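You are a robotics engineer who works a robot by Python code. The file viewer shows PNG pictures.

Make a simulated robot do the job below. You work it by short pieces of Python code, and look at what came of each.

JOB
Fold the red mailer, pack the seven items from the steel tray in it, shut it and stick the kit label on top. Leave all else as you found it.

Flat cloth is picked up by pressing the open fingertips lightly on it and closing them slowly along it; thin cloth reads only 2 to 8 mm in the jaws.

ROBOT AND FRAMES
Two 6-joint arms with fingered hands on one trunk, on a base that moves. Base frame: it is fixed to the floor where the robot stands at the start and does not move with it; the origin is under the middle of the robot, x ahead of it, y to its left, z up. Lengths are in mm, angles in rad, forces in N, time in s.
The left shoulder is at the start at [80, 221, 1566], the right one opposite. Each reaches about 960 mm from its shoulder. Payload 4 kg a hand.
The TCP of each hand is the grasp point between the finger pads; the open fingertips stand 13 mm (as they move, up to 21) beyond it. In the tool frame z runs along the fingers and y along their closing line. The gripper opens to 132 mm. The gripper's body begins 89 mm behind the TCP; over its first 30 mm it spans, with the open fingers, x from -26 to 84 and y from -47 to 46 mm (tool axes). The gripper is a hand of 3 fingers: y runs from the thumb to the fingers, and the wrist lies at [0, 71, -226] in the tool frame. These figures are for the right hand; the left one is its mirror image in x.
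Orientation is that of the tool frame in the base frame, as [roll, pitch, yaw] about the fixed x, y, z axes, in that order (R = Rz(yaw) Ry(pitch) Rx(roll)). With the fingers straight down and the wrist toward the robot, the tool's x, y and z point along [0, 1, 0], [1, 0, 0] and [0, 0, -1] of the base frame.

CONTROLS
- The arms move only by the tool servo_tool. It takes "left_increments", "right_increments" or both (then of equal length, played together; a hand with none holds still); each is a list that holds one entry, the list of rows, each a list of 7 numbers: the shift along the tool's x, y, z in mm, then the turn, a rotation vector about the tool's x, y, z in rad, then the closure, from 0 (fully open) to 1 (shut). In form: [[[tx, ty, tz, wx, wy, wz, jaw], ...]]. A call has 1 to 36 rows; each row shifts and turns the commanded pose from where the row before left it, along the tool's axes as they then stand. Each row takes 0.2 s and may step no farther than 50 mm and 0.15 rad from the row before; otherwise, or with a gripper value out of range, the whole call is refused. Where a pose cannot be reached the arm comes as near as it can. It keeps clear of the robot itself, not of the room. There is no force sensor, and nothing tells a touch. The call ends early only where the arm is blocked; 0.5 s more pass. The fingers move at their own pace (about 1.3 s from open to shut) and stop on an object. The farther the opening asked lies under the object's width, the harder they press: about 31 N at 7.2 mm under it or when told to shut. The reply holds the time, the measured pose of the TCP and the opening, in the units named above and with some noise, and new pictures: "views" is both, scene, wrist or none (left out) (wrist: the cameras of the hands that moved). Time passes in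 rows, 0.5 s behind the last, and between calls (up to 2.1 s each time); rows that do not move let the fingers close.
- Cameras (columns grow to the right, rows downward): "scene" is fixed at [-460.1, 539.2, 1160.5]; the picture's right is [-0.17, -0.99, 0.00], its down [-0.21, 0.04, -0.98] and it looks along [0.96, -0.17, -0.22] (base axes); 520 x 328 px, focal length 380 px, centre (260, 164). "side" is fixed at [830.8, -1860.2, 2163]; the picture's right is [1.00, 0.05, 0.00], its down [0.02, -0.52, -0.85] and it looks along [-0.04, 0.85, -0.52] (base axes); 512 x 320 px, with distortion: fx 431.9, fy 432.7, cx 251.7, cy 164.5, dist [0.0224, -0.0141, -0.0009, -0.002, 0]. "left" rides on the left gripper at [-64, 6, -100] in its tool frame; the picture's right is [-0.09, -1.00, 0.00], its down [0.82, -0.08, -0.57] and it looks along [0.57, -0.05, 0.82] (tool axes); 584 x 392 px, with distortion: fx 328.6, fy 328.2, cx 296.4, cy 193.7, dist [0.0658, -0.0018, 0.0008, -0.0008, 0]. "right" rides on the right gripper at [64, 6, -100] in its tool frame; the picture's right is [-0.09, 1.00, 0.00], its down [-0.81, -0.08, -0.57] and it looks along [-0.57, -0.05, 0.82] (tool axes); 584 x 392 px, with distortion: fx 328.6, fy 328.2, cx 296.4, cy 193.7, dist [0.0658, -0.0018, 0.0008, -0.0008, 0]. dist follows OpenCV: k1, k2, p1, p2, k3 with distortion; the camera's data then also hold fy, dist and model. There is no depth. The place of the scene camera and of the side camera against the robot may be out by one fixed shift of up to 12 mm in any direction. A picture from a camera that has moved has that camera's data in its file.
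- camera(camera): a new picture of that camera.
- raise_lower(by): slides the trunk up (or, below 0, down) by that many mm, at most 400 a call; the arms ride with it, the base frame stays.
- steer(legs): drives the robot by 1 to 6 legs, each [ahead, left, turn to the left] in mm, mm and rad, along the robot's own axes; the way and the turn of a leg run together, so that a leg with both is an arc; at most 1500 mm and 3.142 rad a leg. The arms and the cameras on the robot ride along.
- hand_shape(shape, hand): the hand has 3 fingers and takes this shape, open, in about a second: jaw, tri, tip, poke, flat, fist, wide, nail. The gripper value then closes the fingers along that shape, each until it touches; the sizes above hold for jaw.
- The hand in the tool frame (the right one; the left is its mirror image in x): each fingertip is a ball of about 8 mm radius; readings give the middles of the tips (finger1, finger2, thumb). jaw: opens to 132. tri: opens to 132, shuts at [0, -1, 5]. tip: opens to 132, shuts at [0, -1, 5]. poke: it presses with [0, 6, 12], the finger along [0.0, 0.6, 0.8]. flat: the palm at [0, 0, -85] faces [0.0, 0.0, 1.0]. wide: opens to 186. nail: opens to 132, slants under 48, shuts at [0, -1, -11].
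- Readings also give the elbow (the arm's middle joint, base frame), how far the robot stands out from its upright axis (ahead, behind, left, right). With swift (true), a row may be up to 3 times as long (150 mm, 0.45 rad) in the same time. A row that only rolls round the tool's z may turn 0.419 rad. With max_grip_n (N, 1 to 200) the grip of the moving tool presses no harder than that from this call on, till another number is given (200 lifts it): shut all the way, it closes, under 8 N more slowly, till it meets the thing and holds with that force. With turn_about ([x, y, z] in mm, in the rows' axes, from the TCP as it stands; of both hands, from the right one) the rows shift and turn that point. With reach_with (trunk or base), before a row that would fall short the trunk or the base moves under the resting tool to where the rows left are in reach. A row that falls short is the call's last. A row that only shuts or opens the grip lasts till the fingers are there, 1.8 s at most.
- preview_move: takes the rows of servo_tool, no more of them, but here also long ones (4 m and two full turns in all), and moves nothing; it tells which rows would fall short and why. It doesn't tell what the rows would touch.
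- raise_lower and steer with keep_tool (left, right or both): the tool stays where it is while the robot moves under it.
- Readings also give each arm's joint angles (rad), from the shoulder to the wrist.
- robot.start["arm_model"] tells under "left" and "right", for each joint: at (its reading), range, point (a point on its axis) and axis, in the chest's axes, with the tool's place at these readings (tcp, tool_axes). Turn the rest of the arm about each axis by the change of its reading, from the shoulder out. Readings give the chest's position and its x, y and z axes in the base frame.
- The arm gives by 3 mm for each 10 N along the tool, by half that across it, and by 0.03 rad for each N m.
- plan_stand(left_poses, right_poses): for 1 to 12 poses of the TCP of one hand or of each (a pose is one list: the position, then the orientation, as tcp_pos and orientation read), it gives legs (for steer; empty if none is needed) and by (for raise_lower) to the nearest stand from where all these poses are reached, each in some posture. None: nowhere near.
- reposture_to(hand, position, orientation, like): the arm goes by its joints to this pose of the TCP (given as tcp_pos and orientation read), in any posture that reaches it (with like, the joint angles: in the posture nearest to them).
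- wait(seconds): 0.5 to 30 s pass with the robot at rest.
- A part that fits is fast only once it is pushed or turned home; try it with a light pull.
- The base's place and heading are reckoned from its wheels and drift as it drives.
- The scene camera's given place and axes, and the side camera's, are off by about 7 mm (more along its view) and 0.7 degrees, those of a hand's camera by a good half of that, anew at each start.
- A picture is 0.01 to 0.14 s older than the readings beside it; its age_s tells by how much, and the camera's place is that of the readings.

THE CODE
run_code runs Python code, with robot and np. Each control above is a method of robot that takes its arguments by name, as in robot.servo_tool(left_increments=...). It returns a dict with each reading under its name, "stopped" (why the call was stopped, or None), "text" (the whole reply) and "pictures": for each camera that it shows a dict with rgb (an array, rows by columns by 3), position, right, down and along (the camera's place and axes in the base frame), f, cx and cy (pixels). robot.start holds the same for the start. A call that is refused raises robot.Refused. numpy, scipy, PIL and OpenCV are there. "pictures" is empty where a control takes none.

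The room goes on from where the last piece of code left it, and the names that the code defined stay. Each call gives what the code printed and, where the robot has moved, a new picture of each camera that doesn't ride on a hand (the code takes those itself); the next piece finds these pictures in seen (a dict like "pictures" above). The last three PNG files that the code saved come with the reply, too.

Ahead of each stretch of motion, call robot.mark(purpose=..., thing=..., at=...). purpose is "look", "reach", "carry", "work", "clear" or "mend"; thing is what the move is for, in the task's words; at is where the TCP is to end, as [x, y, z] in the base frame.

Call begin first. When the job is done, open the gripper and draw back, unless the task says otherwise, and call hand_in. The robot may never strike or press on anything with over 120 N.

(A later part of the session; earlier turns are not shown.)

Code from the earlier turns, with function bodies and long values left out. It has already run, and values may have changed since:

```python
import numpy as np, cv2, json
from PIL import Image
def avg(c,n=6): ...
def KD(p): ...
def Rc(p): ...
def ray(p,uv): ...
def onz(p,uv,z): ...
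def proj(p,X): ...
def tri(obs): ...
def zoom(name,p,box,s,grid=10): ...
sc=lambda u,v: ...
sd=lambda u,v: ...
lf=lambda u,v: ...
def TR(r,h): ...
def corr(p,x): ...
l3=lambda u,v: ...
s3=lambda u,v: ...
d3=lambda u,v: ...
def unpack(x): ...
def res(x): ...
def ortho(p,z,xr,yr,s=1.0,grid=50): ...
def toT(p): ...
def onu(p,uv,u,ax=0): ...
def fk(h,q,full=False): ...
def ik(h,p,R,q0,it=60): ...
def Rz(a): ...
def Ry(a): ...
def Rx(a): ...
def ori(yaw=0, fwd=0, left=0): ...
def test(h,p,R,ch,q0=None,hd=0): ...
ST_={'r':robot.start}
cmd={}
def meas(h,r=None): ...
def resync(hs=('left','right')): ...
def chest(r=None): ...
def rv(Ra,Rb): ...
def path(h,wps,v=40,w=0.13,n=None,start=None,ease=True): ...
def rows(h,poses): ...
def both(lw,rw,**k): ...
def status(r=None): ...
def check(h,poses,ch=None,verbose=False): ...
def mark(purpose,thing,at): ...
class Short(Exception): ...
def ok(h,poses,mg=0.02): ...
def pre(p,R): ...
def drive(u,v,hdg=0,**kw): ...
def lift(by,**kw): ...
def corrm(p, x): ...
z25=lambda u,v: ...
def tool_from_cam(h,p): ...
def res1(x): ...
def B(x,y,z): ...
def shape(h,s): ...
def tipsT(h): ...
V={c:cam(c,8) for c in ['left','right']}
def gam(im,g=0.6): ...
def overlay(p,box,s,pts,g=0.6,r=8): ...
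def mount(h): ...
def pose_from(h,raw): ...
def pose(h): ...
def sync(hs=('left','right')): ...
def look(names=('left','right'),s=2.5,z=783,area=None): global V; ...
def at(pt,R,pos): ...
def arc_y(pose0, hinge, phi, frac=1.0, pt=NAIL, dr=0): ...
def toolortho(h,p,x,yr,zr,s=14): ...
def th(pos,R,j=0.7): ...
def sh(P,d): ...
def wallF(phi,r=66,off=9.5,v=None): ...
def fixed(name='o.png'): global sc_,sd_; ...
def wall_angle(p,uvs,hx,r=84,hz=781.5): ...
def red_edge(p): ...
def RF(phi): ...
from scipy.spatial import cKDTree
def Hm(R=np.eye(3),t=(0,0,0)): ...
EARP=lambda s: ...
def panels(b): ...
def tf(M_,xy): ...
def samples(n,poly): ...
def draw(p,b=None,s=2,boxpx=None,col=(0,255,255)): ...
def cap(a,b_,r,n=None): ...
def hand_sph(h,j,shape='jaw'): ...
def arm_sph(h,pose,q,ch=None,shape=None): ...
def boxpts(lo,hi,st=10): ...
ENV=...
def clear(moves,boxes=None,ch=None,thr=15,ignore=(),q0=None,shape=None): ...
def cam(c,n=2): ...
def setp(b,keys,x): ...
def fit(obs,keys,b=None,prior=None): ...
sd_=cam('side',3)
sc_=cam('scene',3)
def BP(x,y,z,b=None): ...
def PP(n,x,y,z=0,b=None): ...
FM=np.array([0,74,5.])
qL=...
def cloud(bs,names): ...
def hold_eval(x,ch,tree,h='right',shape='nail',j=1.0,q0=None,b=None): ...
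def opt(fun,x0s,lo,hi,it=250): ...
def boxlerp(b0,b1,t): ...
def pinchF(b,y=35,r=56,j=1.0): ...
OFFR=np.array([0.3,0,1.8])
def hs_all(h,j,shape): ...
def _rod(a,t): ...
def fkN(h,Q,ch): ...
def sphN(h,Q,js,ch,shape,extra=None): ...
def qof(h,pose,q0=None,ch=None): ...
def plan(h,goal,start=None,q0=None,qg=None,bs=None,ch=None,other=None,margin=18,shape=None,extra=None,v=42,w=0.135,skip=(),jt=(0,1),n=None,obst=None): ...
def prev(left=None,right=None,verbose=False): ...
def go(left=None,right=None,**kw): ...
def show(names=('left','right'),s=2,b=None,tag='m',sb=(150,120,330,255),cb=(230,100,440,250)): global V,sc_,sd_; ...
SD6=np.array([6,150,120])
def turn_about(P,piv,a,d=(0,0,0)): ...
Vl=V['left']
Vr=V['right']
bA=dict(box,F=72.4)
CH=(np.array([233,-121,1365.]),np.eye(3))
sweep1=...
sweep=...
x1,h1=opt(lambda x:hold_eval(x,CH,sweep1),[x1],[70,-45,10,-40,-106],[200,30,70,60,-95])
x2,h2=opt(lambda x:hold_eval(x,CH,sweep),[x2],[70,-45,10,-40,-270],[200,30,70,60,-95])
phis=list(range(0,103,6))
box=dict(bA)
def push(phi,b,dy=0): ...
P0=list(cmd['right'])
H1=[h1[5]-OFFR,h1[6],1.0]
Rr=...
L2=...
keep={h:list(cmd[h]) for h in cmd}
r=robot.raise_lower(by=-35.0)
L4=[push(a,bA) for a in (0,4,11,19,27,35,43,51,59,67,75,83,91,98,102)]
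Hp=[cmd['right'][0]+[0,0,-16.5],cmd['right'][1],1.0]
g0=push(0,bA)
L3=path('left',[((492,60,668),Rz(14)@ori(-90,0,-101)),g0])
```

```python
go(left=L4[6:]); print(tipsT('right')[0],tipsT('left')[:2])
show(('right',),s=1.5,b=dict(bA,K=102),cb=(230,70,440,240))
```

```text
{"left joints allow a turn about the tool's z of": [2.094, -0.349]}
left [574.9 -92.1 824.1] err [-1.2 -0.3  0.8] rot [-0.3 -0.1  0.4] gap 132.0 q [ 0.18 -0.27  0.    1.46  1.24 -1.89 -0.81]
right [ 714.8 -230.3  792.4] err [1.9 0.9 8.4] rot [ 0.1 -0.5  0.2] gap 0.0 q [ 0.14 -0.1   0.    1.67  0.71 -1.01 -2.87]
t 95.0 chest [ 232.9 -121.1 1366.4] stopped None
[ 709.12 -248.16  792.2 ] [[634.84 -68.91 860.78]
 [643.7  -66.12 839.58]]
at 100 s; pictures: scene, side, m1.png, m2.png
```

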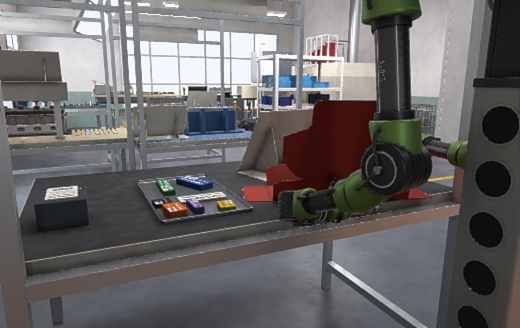

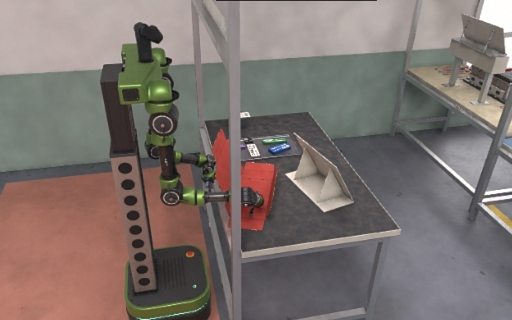

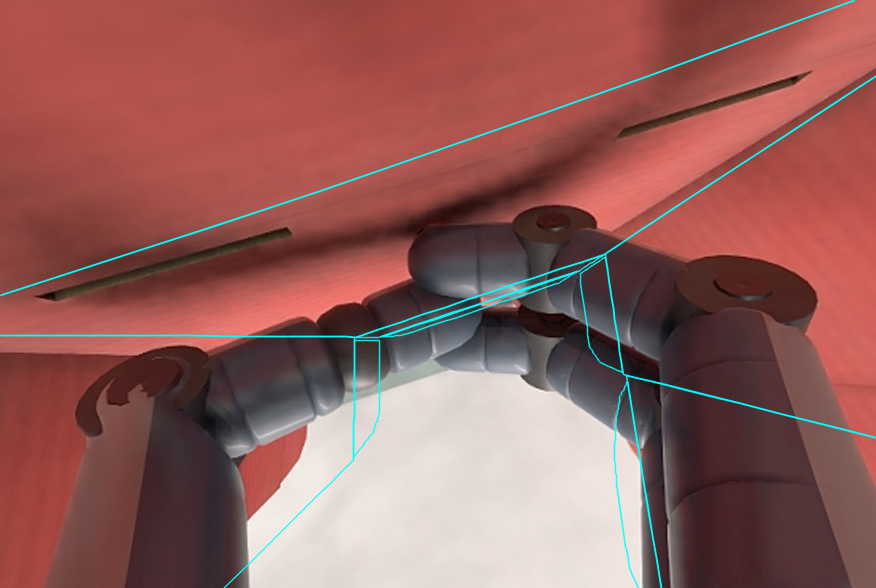

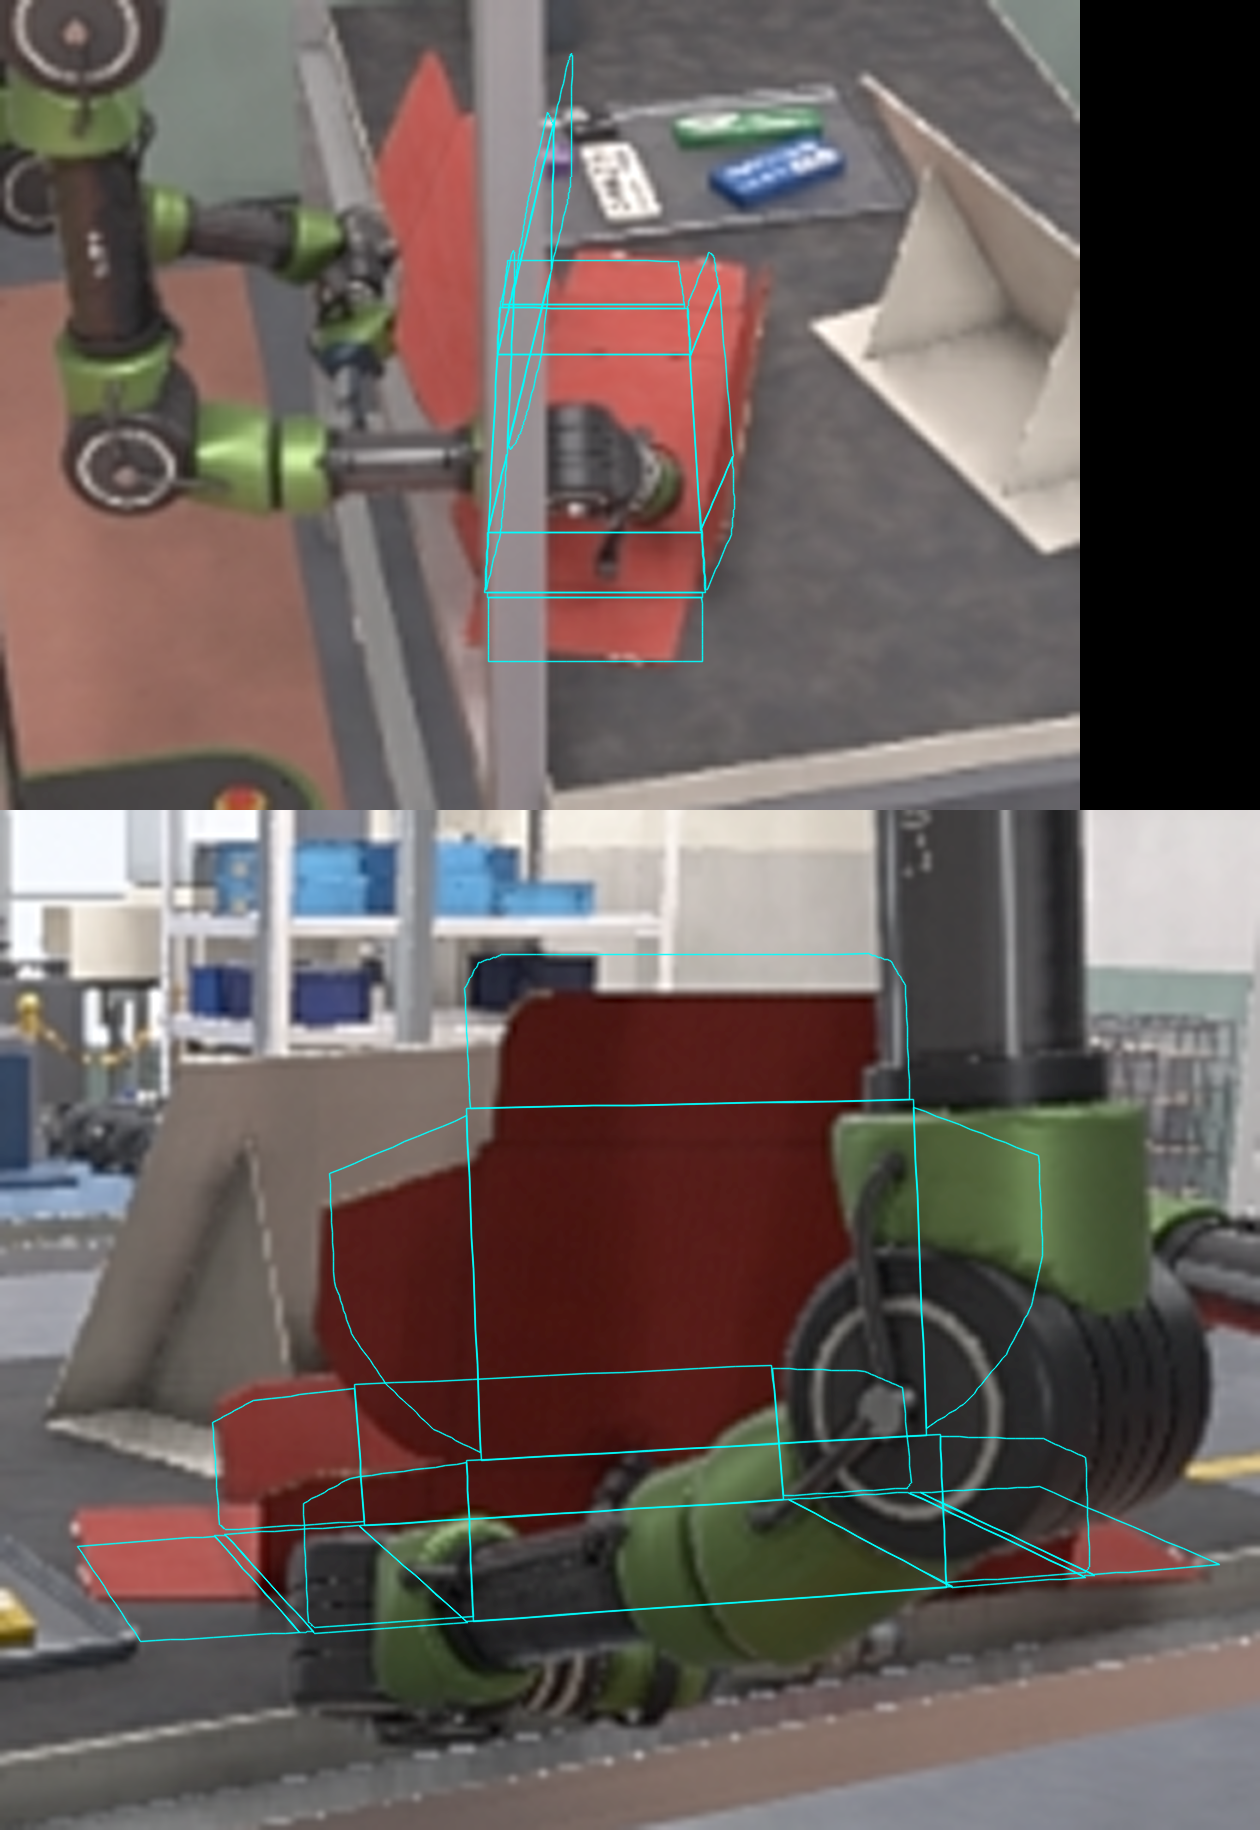

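```python
Vr=V['right']; SC6b=np.array([6,230,70])
b_=fit([(sd_,SD6,'IL',(82,-86.5),(745,265)),(sd_,SD6,'IL',(82,86.5),(572,250)),(sd_,SD6,'IR',(82,86.5),(674,660)),(sd_,SD6,'IR',(82,-86.5),(466,645)),
(sc_,SC6b,'T',[(79,-100),(79,100)],[(560,183),(860,183)]),(sc_,SC6b,'DL',(75,150),(322,399)),(sc_,SC6b,'IL',(82,-86.5),(76,698)),(sc_,SC6b,'IL',(82,86.5),(86,790)),(sc_,SC6b,'L',[(182,-100),(182,100)],[(560,331),(800,331)]),
(Vr,1.5,'base',(67,-132.8),(48,296)),(Vr,1.5,'base',(31,-132.8),(290,232)),(Vr,1.5,'base',(-31,-132.8),(622,134)),(Vr,1.5,'base',(-67,-132.8),(802,77))],['u','v','a','K','L'],b=dict(bA,K=70,a=-22))
Image.fromarray(np.vstack([draw(sd_,b_,6,(150,120,360,255)),draw(sc_,b_,6,(230,80,440,240))])).save('m2.png')
Image.fromarray(draw(cam('left'),b_,2)).save('m1.png')
for h in ('left','right'): print((tipsT(h)-b_['c'])@Rz(b_['a']))
```

```text
{'u': 746.5, 'v': -140.0, 'a': -20.2, 'K': 74.9, 'L': -5.3} rms px 1.09
[[-129.34   28.19   79.48]
 [-121.99   33.87   58.28]
 [-225.05  -67.02   16.95]]
[[   2.2  -114.45   10.9 ]
 [   4.01  -96.75   27.56]
 [   6.5  -106.57   19.9 ]]
at 103 s; pictures: m2.png, m1.png
```

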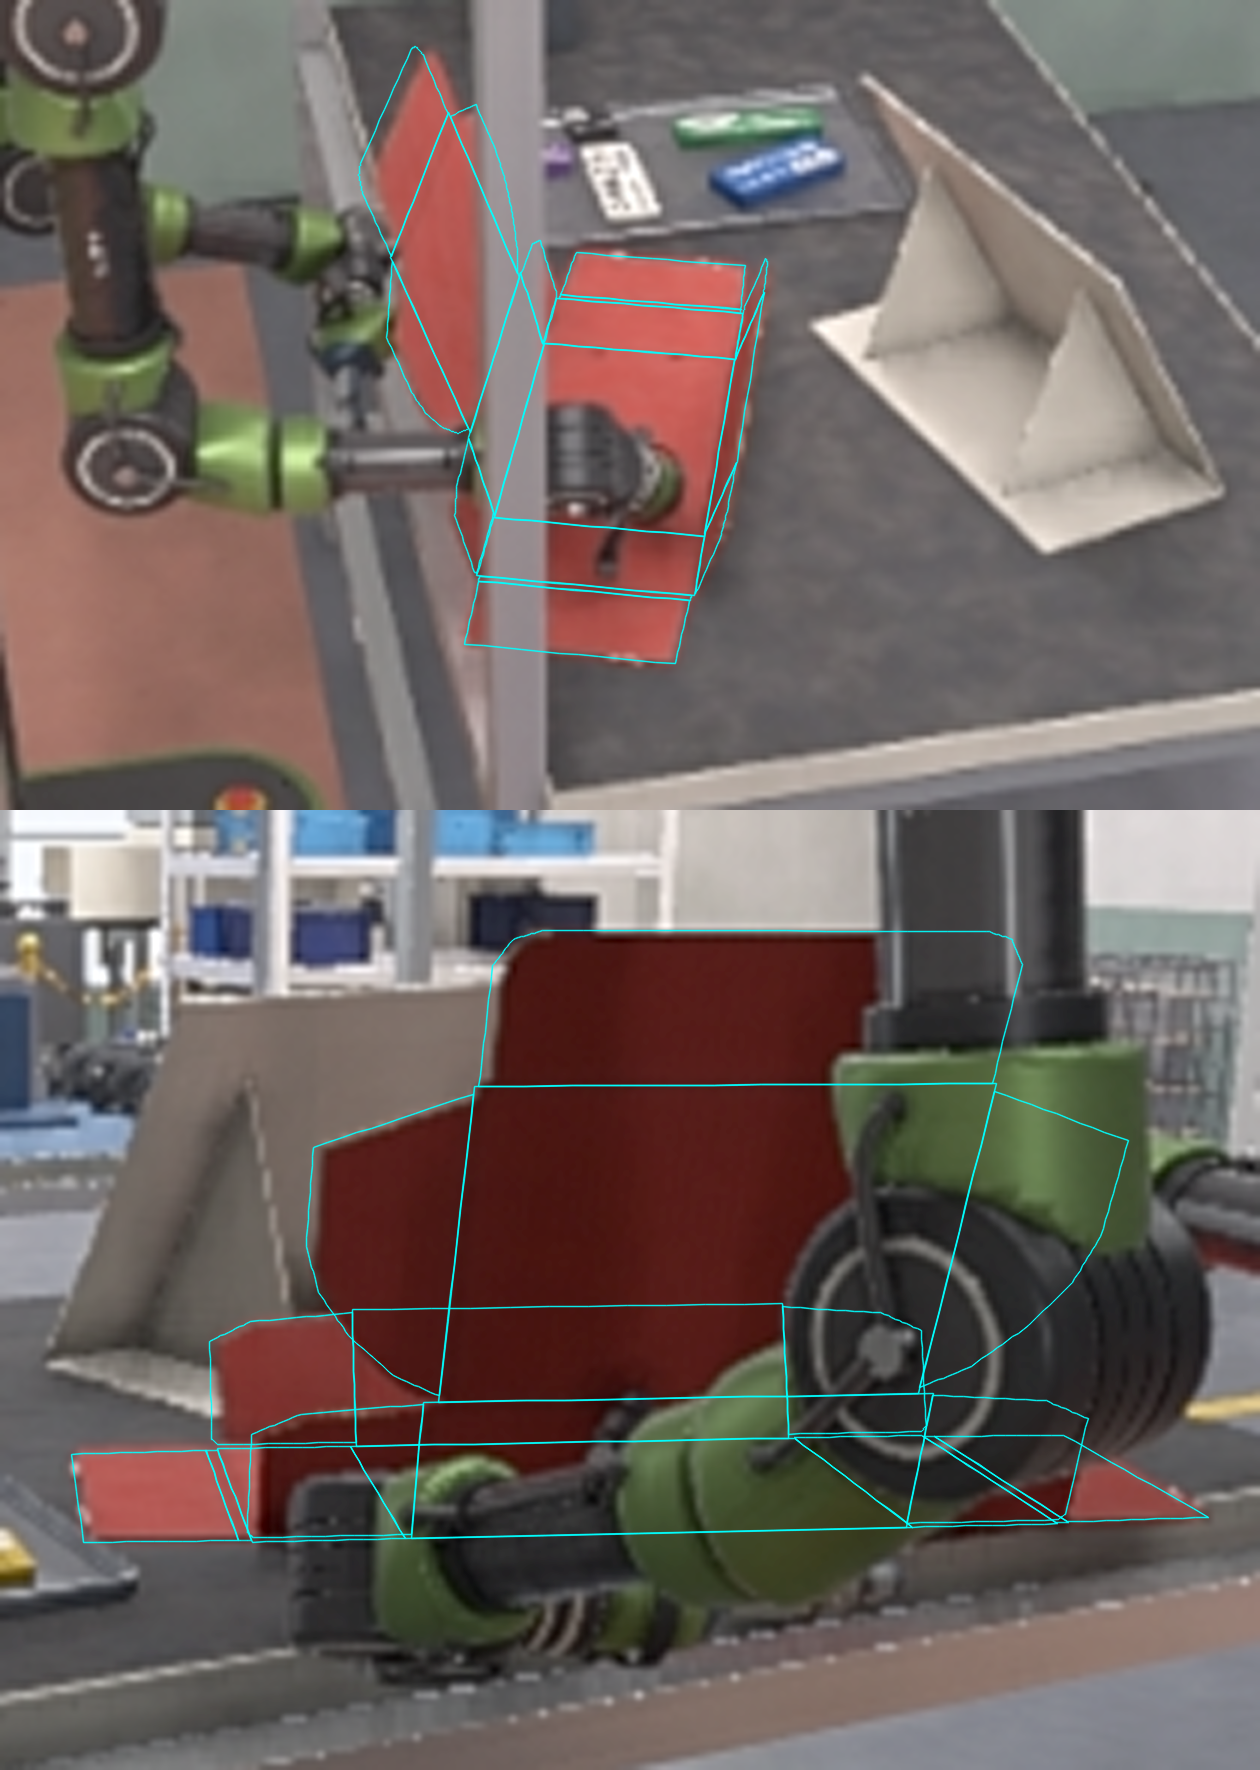

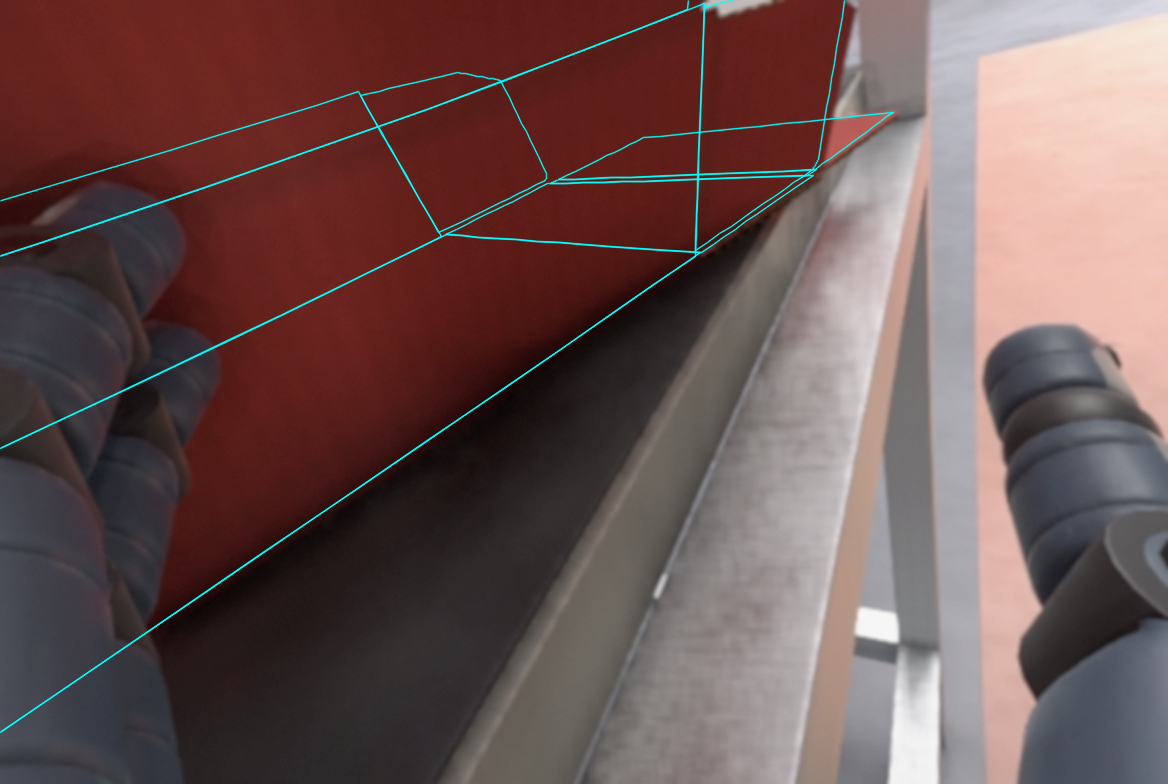

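```python
bA=dict(b_,K=72,L=0); box=dict(bA); CH=chest()
for Km in (130,136,140):
    sweep=cKDTree(np.vstack([cloud([dict(bA,K=a) for a in range(72,Km+1,2)],['K','KR','L','DR','T']),cloud([bA],['F','FR']),ENV['post'],ENV['stand']]))
    x3,h3=opt(lambda x:hold_eval(list(x)+[2.2,-114.4],CH,sweep,q0=ST_['r']['right_joint angles']),[np.array([161,0,52.]),np.array([150,-15,52.]),np.array([165,-15,55.])],[70,-50,10],[200,30,70],it=120); print(Km,x3.round(),np.round(h3[:4],2),h3[4])
for K_ in (115,120,125,130,135,140): print(K_,end=' '); clear({'right':[cmd['right']]},[dict(bA,K=K_)],thr=8,ignore=('base','SR','sR','IR','body'))
```

```text
130 [161. -12.  55.] [1.67 1.67 0.67 0.06] [ 0.17  0.06  0.    1.47  0.78 -1.22 -2.94]
136 [161. -16.  56.] [-4.24 -4.24 -1.69  0.03] [ 0.17  0.09  0.    1.42  0.8  -1.26 -2.97]
140 [162. -19.  57.] [-10.21 -10.01  -4.08   0.  ] [ 0.17  0.13  0.    1.36  0.82 -1.31 -3.  ]
115 r.th-table 1@0 | r.cam-table 2@0 | r.f1-table 6@0
{'right': ('miss 0.0 margin 0.12', [0.14, -0.09, 0.0, 1.64, 0.71, -1.0, -2.88])}
120 r.th-table 1@0 | r.cam-table 2@0 | r.f1-table 6@0 | r.f2-K 6@0 | r.f2-KR 7@0 | r.neck-DR 7@0
{'right': ('miss 0.0 margin 0.12', [0.14, -0.09, 0.0, 1.64, 0.71, -1.0, -2.88])}
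125 r.neck-DR -3@0 | r.f2-K 0@0 | r.f2-KR 1@0 | r.th-table 1@0 | r.f2-L 2@0 | r.cam-table 2@0 | r.f2-DR 5@0 | r.f1-table 6@0 | r.palm-DR 7@0
{'right': ('miss 0.0 margin 0.12', [0.14, -0.09, 0.0, 1.64, 0.71, -1.0, -2.88])}
130 r.neck-DR -11@0 | r.f2-K -6@0 | r.f2-KR -5@0 | r.palm-DR -4@0 | r.f2-L -3@0 | r.f2-DR -2@0 | r.th-table 1@0 | r.cam-table 2@0 | r.f1-KR 3@0 | r.f1-K 6@0 | r.f1-table 6@0
{'right': ('miss 0.0 margin 0.12', [0.14, -0.09, 0.0, 1.64, 0.71, -1.0, -2.88])}
135 r.neck-DR -20@0 | r.palm-DR -16@0 | r.f2-K -10@0 | r.f2-KR -10@0 | r.f2-DR -9@0 | r.f2-L -6@0 | r.f1-KR -2@0 | r.th-table 1@0 | r.f1-K 2@0 | r.cam-table 2@0 | r.f1-table 6@0
{'right': ('miss 0.0 margin 0.12', [0.14, -0.09, 0.0, 1.64, 0.71, -1.0, -2.88])}
140 r.palm-DR -24@0 | r.neck-DR -19@0 | r.f2-DR -9@0 | r.f1-KR -8@0 | r.f2-K -8@0 | r.f2-KR -4@0 | r.f2-L -4@0 | r.f1-K -1@0 | r.th-table 1@0 | r.cam-table 2@0 | r.f1-DR 5@0 | r.f1-table 6@0
{'right': ('miss 0.0 margin 0.12', [0.14, -0.09, 0.0, 1.64, 0.71, -1.0, -2.88])}
at 103 s; pictures: none, as the robot has not moved
```

```python
sweep=cKDTree(np.vstack([cloud([dict(bA,K=a) for a in range(56,144,2)],['K','KR','L','DR','T']),cloud([bA],['F','FR']),ENV['post'],ENV['stand']]))
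for Y_ in (-170,-185,-200):
    x3,h3=opt(lambda x:hold_eval(list(x)+[Y_],CH,sweep,q0=ST_['r']['right_joint angles']),[np.array([155,0,48.,25])],[70,-50,10,0],[200,30,70,50],it=150); print(Y_,x3.round(),np.round(h3[:4],2),h3[4])
    if Y_==-185: hB=h3
def push2(phi,b,y=-112):
    r=np.interp(phi,[50,90],[72,64]); roll=np.interp(phi,[50,100,140],[52,72,88])
    R=Rz(b['a'])@Ry(roll)@Rz(np.interp(phi,[50,100,140],[20,14,14]))@ori(-90,0,-(90+np.interp(phi,[50,100,140],[34,42,48])))
    M_=panels(dict(b,K=phi))['K'][0]; p=PP('K',r,-y,-10,dict(b,K=phi))-M_[:3,2]*12*abs(R[:,0]@M_[:3,2]); return [at(FM,R,p),R,0.0]
phis=list(range(56,141,7))
clear({'left':[push2(a,bA) for a in phis],'right':[[hB[5],hB[6],1.0]]},[dict(bA,K=a) for a in phis],thr=16)
prev(path('left',[push2(56,bA)])+[push2(a,bA) for a in phis],verbose=True)
```

```text
-170 [152.  30.  43.  35.] [3.91 3.91 5.76 0.44] [ 0.19 -0.29  0.    1.79  0.44 -0.49 -2.56]
-185 [148.  30.  29.  38.] [6.6  6.6  6.11 0.71] [ 0.1  -0.3   0.    1.85 -0.05 -0.52 -2.24]
-200 [156.   2.  47.  13.] [3.74 3.74 5.41 0.07] [ 0.35 -0.1   0.    1.69  0.66 -1.14 -2.93]
l.f2tip-K 1@0 | l.f1tip-K 2@0 | l.f1tip-L 2@0 | r.f1tip-SR 2@12 | r.f1-SR 7@0 | r.f2-DR 7@12 | r.th-FR 7@12 | l.f1tip-DR 8@0 | r.f1-table 8@12 | r.f1-KR 9@12 | r.f2-KR 9@12 | r.thtip-SR 11@12 | l.f2-K 12@0 | l.f1-K 13@0 | l.f1-L 13@0 | r.palm-DR 13@11 | l.f1tip-KR 14@0
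{'left': ('miss 0.0 margin 0.70', [-0.5, -0.25, 0.0, 1.55, 1.41, -1.22, -0.27]), 'right': ('miss 0.0 margin 0.71', [0.1, -0.3, 0.0, 1.85, -0.05, -0.52, -2.24])}
every row is in reach
at 105 s; pictures: scene, side
```

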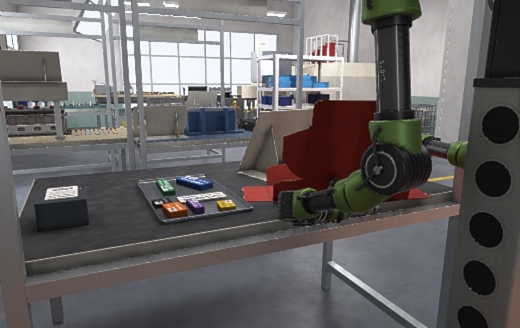

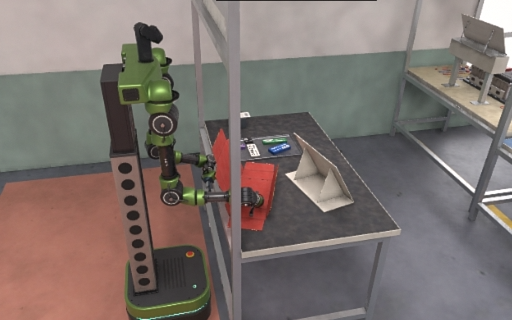

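```python
L1=path('left',[push2(57,bA)],v=36)
P0=list(cmd['right']); HB=[hB[5]-OFFR,hB[6],1.0]
Rr=[P0]*3+path('right',[(P0[0]+[0,-8,20],),(HB[0]+[0,4,14],HB[1]),(HB[0]+[0,0,-7.5],HB[1])],v=25,w=0.14)
clear({'left':L1,'right':Rr},[dict(bA,K=a) for a in np.linspace(70,57,len(L1))],thr=6)
mark('mend','red mailer back wall',L1[-1][0])
go(left=L1,right=Rr); print(tipsT('right'),tipsT('left'))
show(('right','left'),s=1.5,b=dict(bA,K=57),cb=(230,80,440,240))
```

```text
r.f1tip-SR -6@10 | r.f1tip-base -5@0 | r.f1-SR -2@10 | r.f1-table -2@10 | l.f1tip-K 0@0 | l.f1tip-L 0@0 | l.f2tip-K 0@0 | r.thtip-base 0@2 | r.th-base 1@2 | r.th-table 1@0 | r.thtip-SR 2@10 | r.cam-SR 2@2 | r.cam-sR 2@2 | r.cam-table 2@0 | r.th-FR 4@10 | r.cam-IR 4@2
{'left': ('miss 0.0 margin 0.18', [-0.4, -0.31, 0.0, 1.4, 1.36, -1.27, -1.04]), 'right': ('miss 0.0 margin 0.12', [0.1, -0.3, 0.0, 1.83, -0.05, -0.49, -2.23])}
{"left joints allow a turn about the tool's z of": [4.189, -2.269], "right joints allow a turn about the tool's z of": [5.76, -0.175]}
left [ 523.5 -216.5  789.8] err [ 0.8 -0.7  1.8] rot [-0.2  0.   0.3] gap 131.7 q [-0.4  -0.31  0.    1.41  1.36 -1.27 -1.03]
right [ 735.  -320.1  790.1] err [-0.9  0.4  8.4] rot [ 0.2 -0.3  0.1] gap 0.0 q [ 0.09 -0.31  0.    1.86 -0.05 -0.5  -2.23]
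t 109.0 chest [ 230.4 -120.  1366.4] stopped None
[[ 721.2  -331.64  792.  ]
 [ 733.19 -316.87  806.4 ]
 [ 726.65 -326.61  801.16]] [[ 570.5  -199.89  845.93]
 [ 584.32 -196.33  827.23]
 [ 470.94 -244.03  743.05]]
at 115 s; pictures: scene, side, m1.png, m2.png
```

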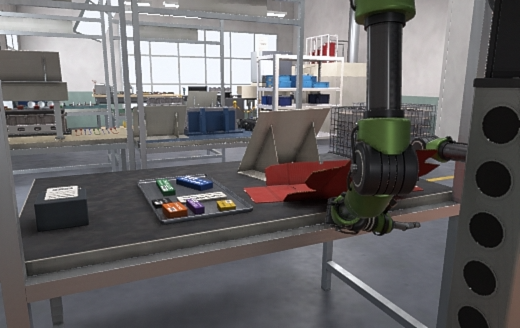

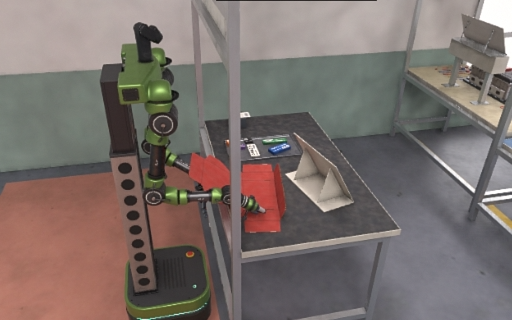

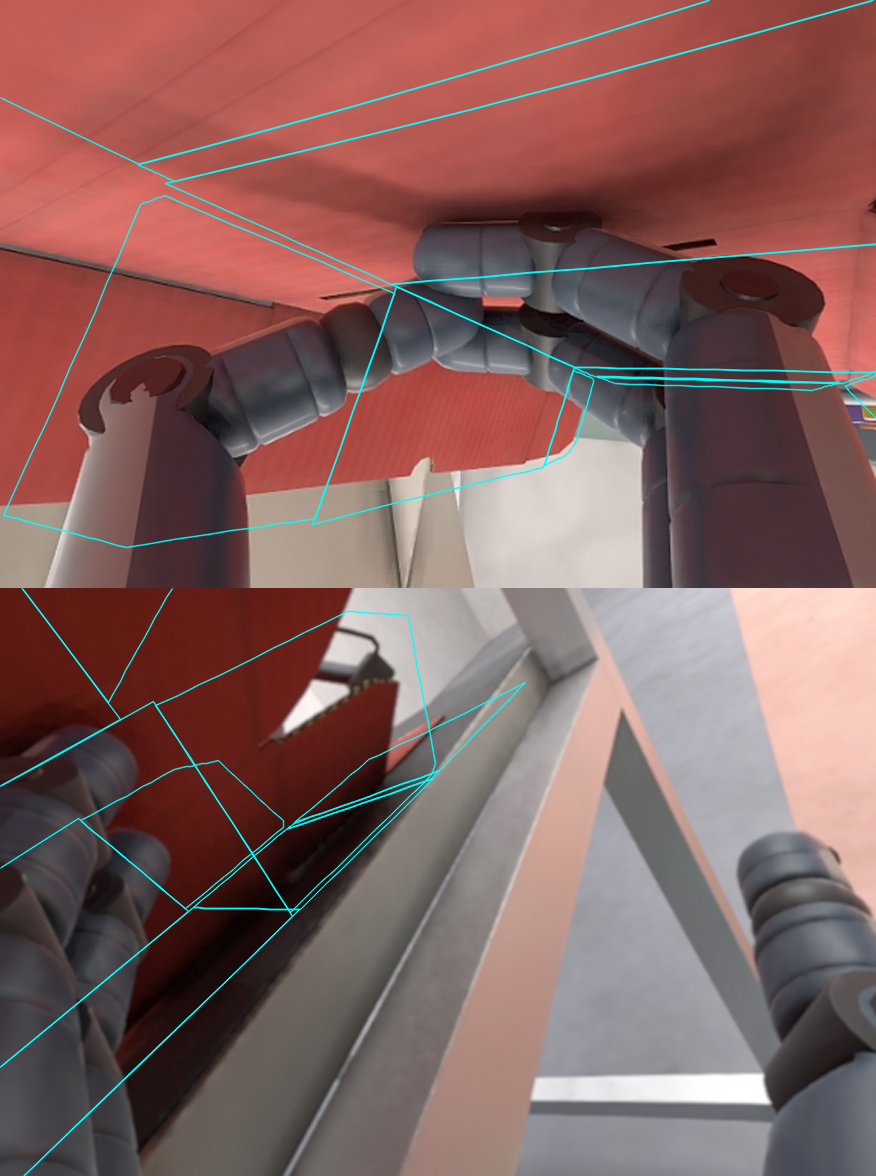

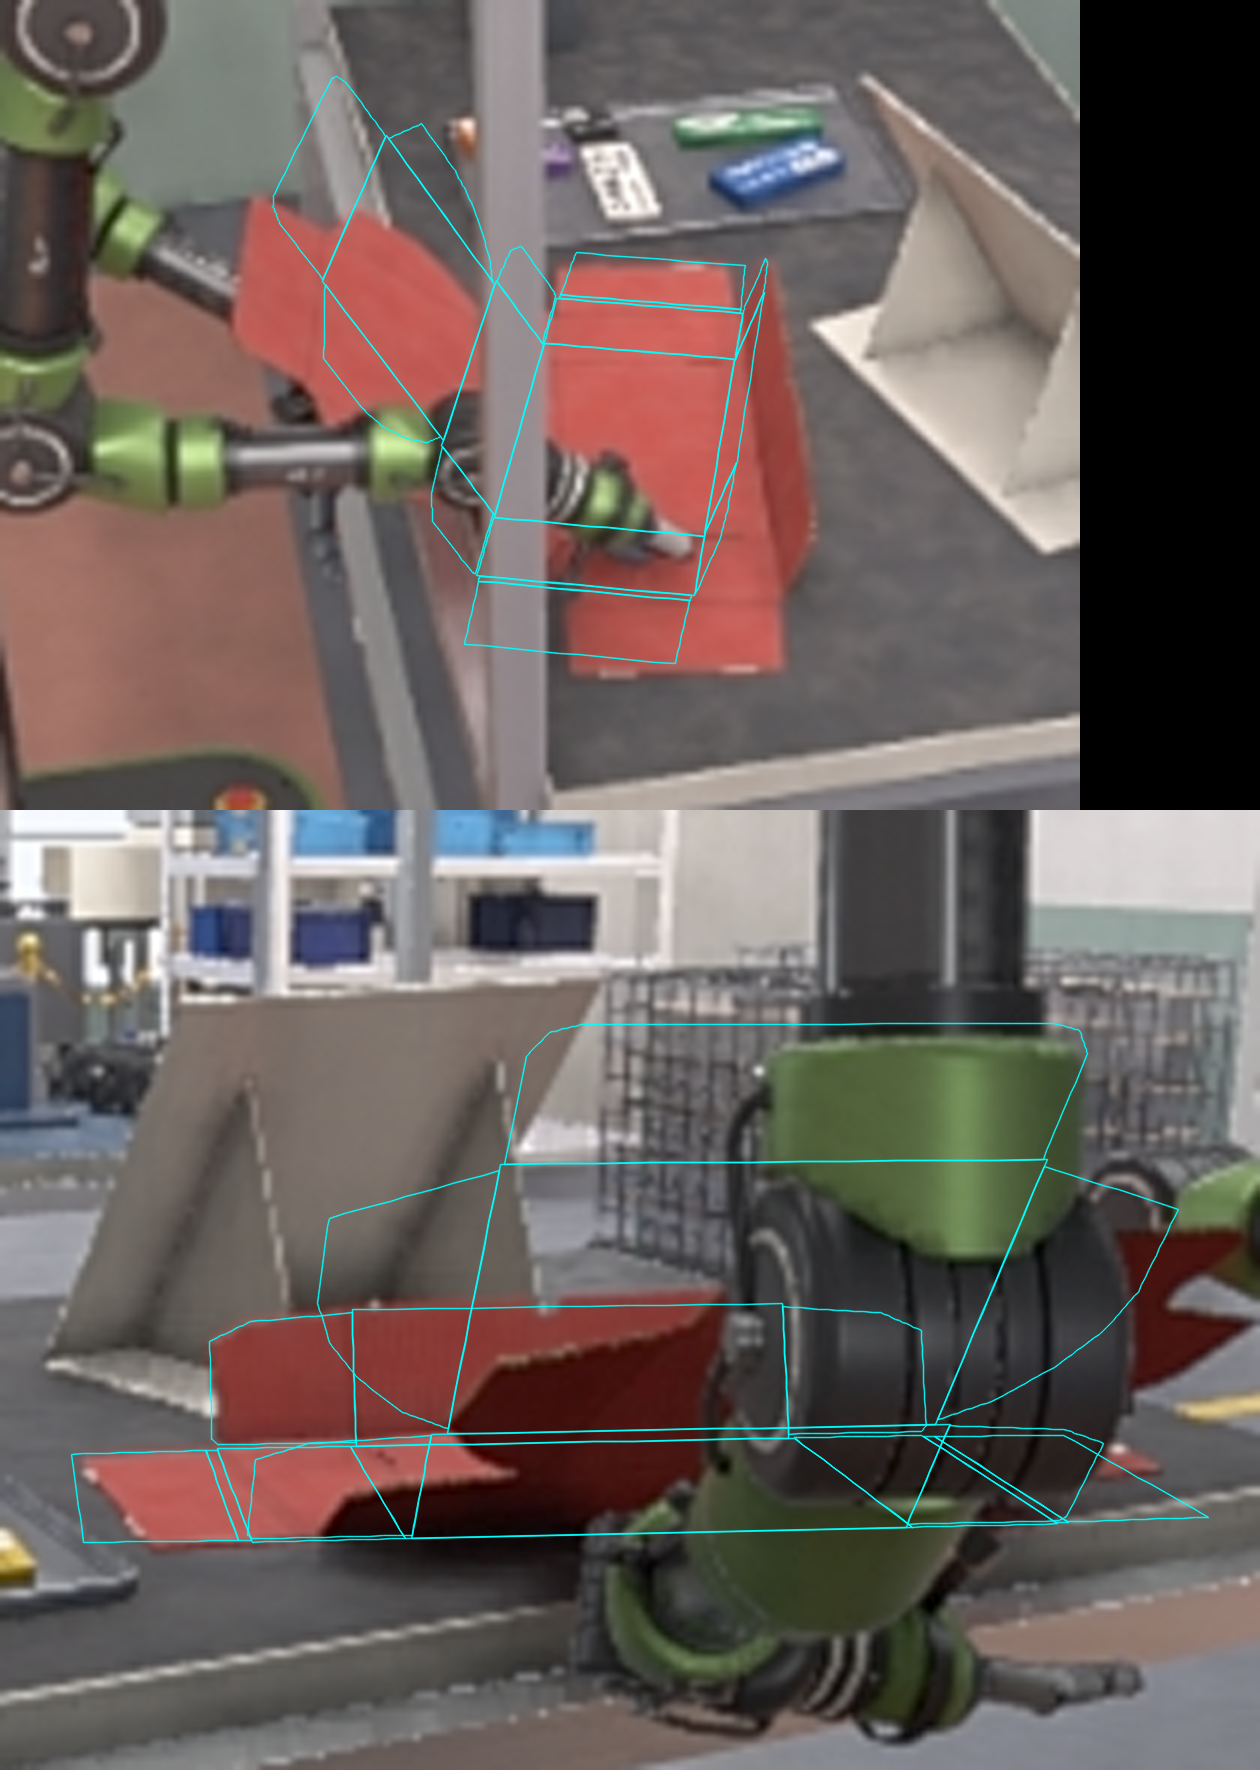

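```python
Vr=V['right']; Vl=V['left']; SC6b=np.array([6,230,80])
b_=fit([(sd_,SD6,'IL',(82,-86.5),(728,267)),(sd_,SD6,'IL',(82,86.5),(558,267)),(sd_,SD6,'IR',(82,86.5),(784,668)),(sd_,SD6,'IR',(82,-86.5),(570,675)),(sd_,SD6,'T',[(79,-100),(79,100)],[(246,215),(233,320)]),
(sc_,SC6b,'DL',(75,150),(497,552)),(sc_,SC6b,'IL',(82,-86.5),(80,648)),(sc_,SC6b,'IL',(82,86.5),(152,740)),(sc_,SC6b,'KL',(88.5,66),(345,688)),(sc_,SC6b,'T',[(79,-100),(79,100)],[(1130,421),(1230,419)]),
(Vr,1.5,'base',(67,-132.8),(322,297)),(Vr,1.5,'base',(-67,-132.8),(716,242)),(Vr,1.5,'F',(84,0),(420,474))],['u','v','a','K','L'],b=dict(bA,K=35,a=-9))
Image.fromarray(np.vstack([draw(sd_,b_,6,(150,120,360,255)),draw(sc_,b_,6,(230,120,440,240))])).save('m2.png')
Image.fromarray(np.vstack([draw(Vl,b_,1.5),draw(Vr,b_,1.5)])).save('m1.png')
for h in ('left','right'): print((tipsT(h)-b_['c'])@Rz(b_['a']))
```

```text
{'u': 778.6, 'v': -166.7, 'a': -10.9, 'K': 35.0, 'L': 1.6} rms px 0.91
[[-198.1   -71.83   64.63]
 [-185.2   -65.73   45.93]
 [-287.56 -133.94  -38.25]]
[[ -25.27 -172.8    10.7 ]
 [ -16.28 -156.04   25.1 ]
 [ -20.86 -166.84   19.86]]
at 115 s; pictures: m2.png, m1.png
```

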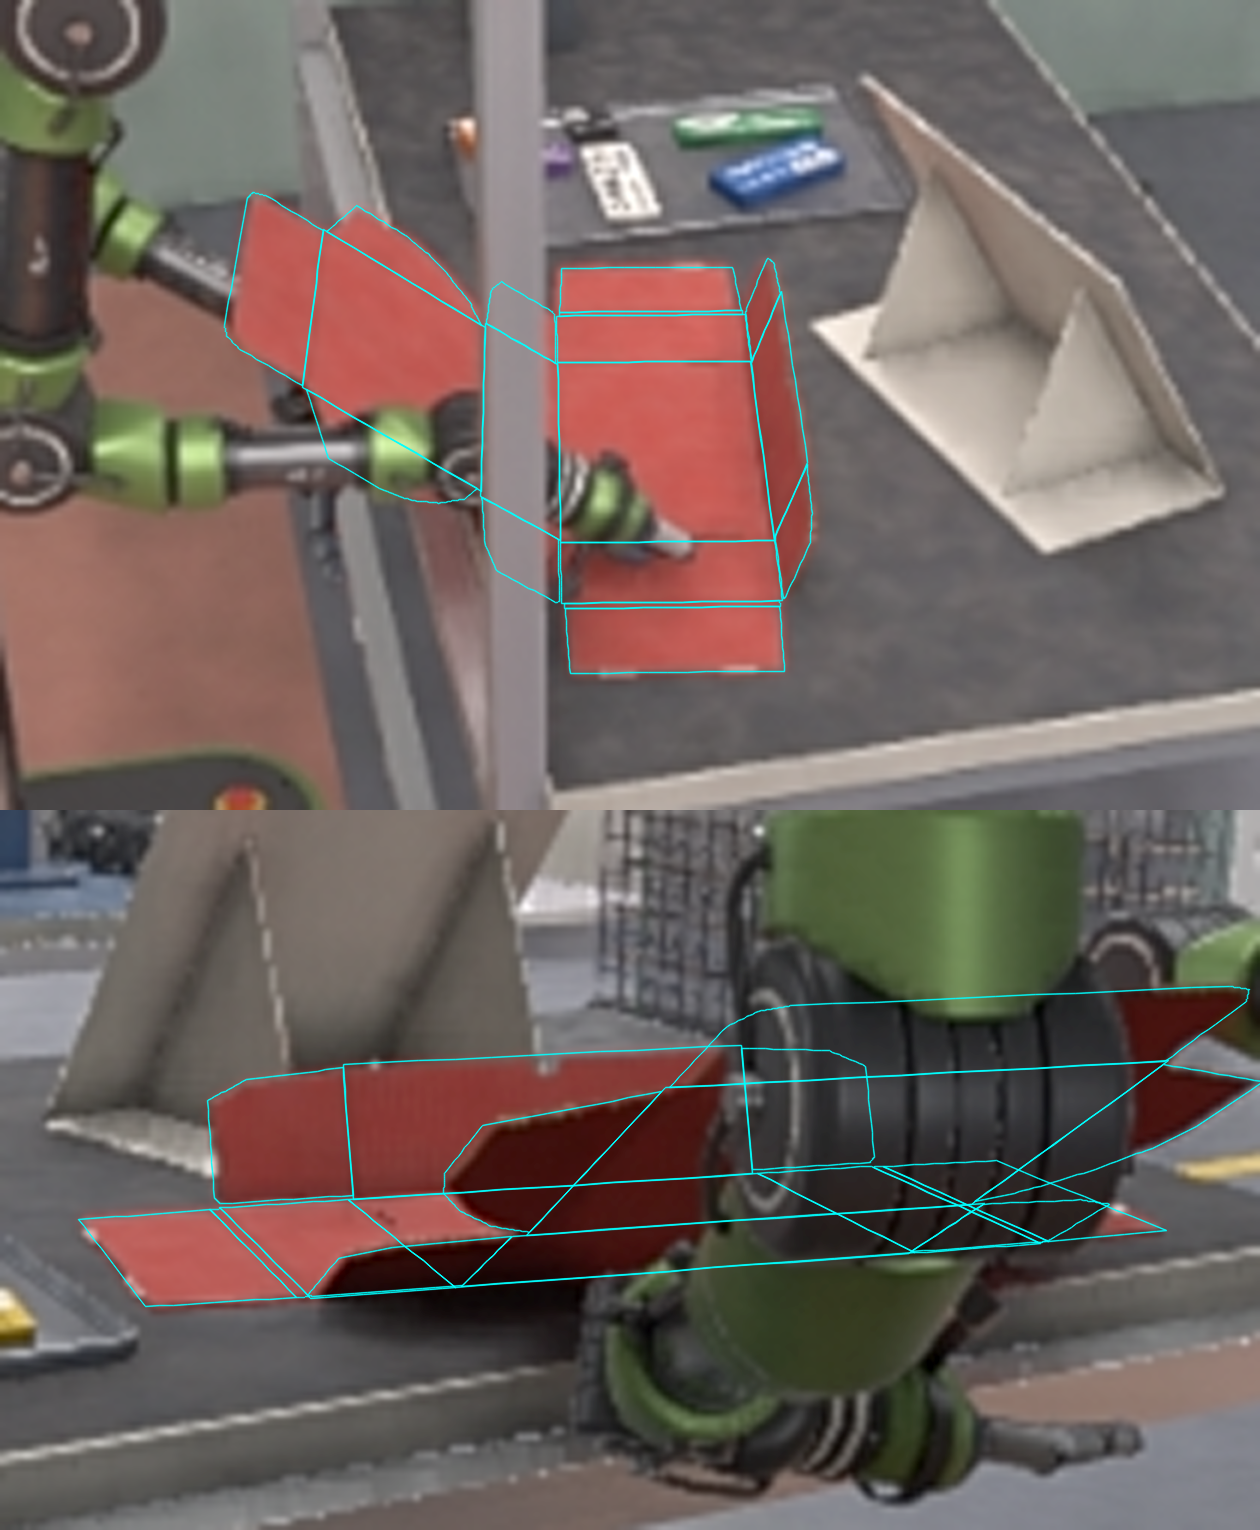

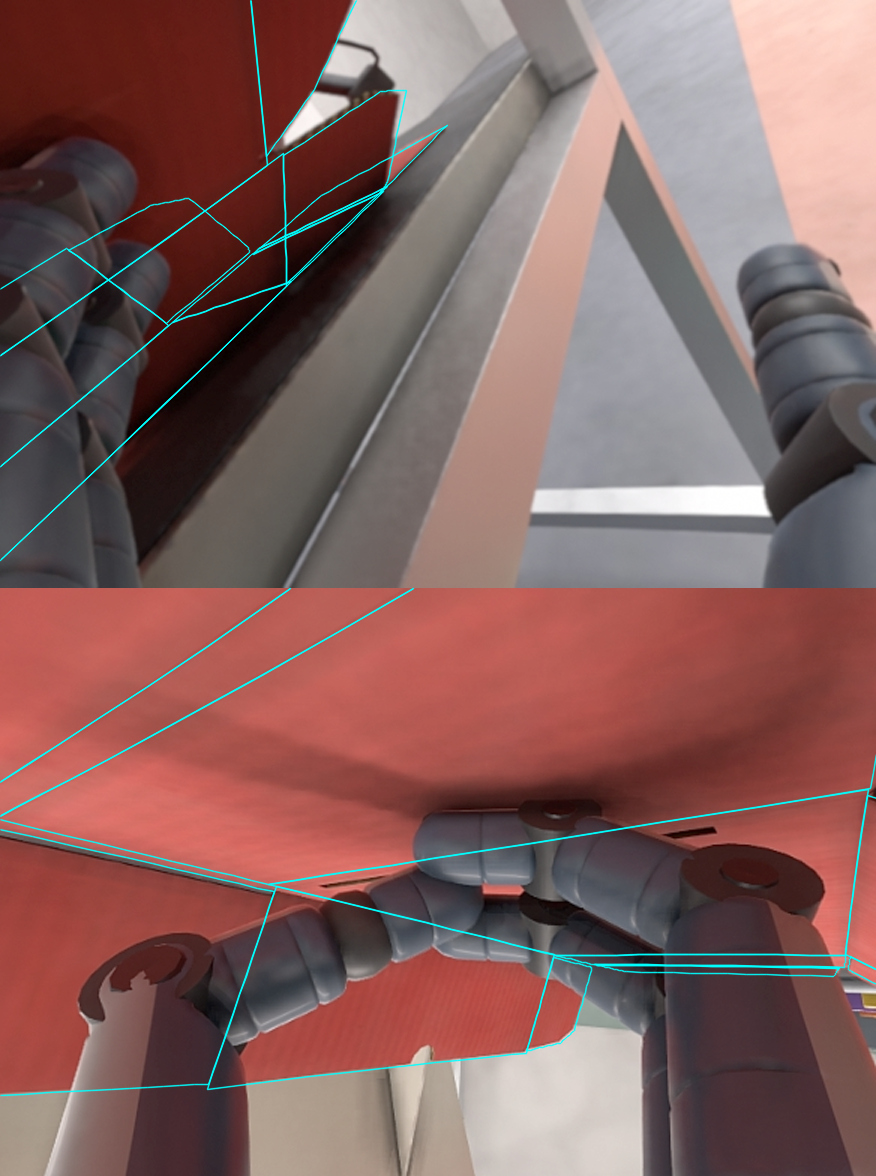

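```python
bA=dict(b_,L=0); box=dict(bA); CH=chest()
sweep=cKDTree(np.vstack([cloud([dict(bA,K=a) for a in range(35,143,2)],['K','KR','L','DR','T']),cloud([bA],['F','FR']),ENV['post'],ENV['stand'],ENV['body']]))
HH={}
for Y_ in (-185,-200):
    x3,h3=opt(lambda x:hold_eval(list(x)+[Y_],CH,sweep,q0=ST_['r']['right_joint angles']),[np.array([148,28,32.,38]),np.array([150,10,42.,30])],[70,-50,10,0],[200,45,70,50],it=130); print(Y_,x3.round(),np.round(h3[:4],2),h3[4]); HH[Y_]=h3
def push2(phi,b):
    y=np.interp(phi,[35,60],[-75,-113]); r=np.interp(phi,[35,55,90],[120,84,62]); roll=np.interp(phi,[35,55,100,140],[55,72,80,92])
    R=Rz(b['a'])@Ry(roll)@Rz(np.interp(phi,[35,55,100,140],[18,24,18,18]))@ori(-90,0,-(90+np.interp(phi,[35,55,100,140],[30,34,42,46])))
    M_=panels(dict(b,K=phi))['K'][0]; p=PP('K',r,-y,-10,dict(b,K=phi))-M_[:3,2]*12*abs(R[:,0]@M_[:3,2]); return [at(FM,R,p),R,0.0]
phis=[35,38,43,49,55,63,72,81,90,99,108,117,125,132,137,140]; hB=HH[-185]
Lp=[push2(a,bA) for a in phis]
clear({'left':Lp,'right':[[hB[5],hB[6],1.0]]},[dict(bA,K=a) for a in phis],thr=16)
print(Lp[0][0]-cmd['left'][0],np.degrees(rv(cmd['left'][1],Lp[0][1])), np.abs(np.array(rows('left',Lp))).max(0))
```

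```text
-185 [154.  36.  39.  45.] [10.43 10.43  4.19  0.31] [ 0.24 -0.13  0.    1.62  0.5  -0.39 -2.69]
-200 [147.  35.  38.  46.] [14.53 14.53  5.82  0.5 ] [ 0.26 -0.12  0.    1.64  0.35 -0.47 -2.5 ]
l.f1tip-K 1@6 | l.f1tip-L 1@0 | l.f2tip-K 1@10 | r.f1tip-SR 2@15 | r.f1-SR 5@0 | l.f1tip-DR 6@5 | r.f1-table 6@15 | r.cam-IR 6@0 | r.cam-table 7@0 | l.f1-L 8@1 | l.f2tip-L 8@3 | r.th-FR 10@0 | r.f2-DR 11@15 | r.f1-KR 12@15 | l.f1tip-KR 13@6 | l.f2-K 13@6 | r.thtip-SR 13@15 | l.f1-K 14@6 | l.f2-L 15@0 | r.f2-KR 15@15
{'left': ('miss 0.0 margin 0.78', [-0.63, -0.12, 0.0, 1.51, 1.31, -1.0, -0.02]), 'right': ('miss 0.0 margin 0.31', [0.24, -0.13, 0.0, 1.62, 0.5, -0.39, -2.69])}
[-6.91 -8.46  4.32] [-2.04  4.94  0.05] [ 8.67 10.56 15.13  0.04  0.09  0.05  0.  ]
at 115 s; pictures: none, as the robot has not moved
```

```python
import inspect
print(box); print(bA); print(HH.keys()); print(HH[-185]); print(phis)
status()
```

```text
{'c': array([ 778.59, -166.69,  781.3 ]), 'a': -10.866308978680287, 'F': 72.4, 'K': 34.987941294053726, 'L': 0, 'T': 0, 'DL': 0, 'DR': 0, 'FL': 0, 'FR': 0, 'KL': 0, 'KR': 0, 'SL': 0, 'SR': 0, 'IL': 0, 'IR': 0, 'tilt': array([[1., 0., 0.],
       [0., 1., 0.],
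       [0., 0., 1.]])}
{'c': array([ 778.59, -166.69,  781.3 ]), 'a': -10.866308978680287, 'F': 72.4, 'K': 34.987941294053726, 'L': 0, 'T': 0, 'DL': 0, 'DR': 0, 'FL': 0, 'FR': 0, 'KL': 0, 'KR': 0, 'SL': 0, 'SR': 0, 'IL': 0, 'IR': 0, 'tilt': array([[1., 0., 0.],
       [0., 1., 0.],
       [0., 0., 1.]])}
dict_keys([-185, -200])
(10.43284033716845, 10.43284033716845, 4.1940571382057215, 0.3097335817818778, array([ 0.24, -0.13,  0.  ,  1.62,  0.5 , -0.39, -2.69]), array([ 805.39, -350.38,  794.05]), array([[-0.36, -0.73,  0.58],
       [-0.53,  0.67,  0.51],
       [-0.77, -0.12, -0.63]]))
[35, 38, 43, 49, 55, 63, 72, 81, 90, 99, 108, 117, 125, 132, 137, 140]
left [ 523.5 -216.5  789.8] err [ 0.8 -0.7  1.8] rot [-0.2  0.   0.3] gap 131.7 q [-0.4  -0.31  0.    1.41  1.36 -1.27 -1.03]
right [ 735.  -320.1  790.1] err [-0.9  0.4  8.4] rot [ 0.2 -0.3  0.1] gap 0.0 q [ 0.09 -0.31  0.    1.86 -0.05 -0.5  -2.23]
t 109.0 chest [ 230.4 -120.  1366.4] stopped None
at 115 s; pictures: none, as the robot has not moved
```

```python
show()
```

```text
at 123 s; pictures: m1.png, m2.png
```

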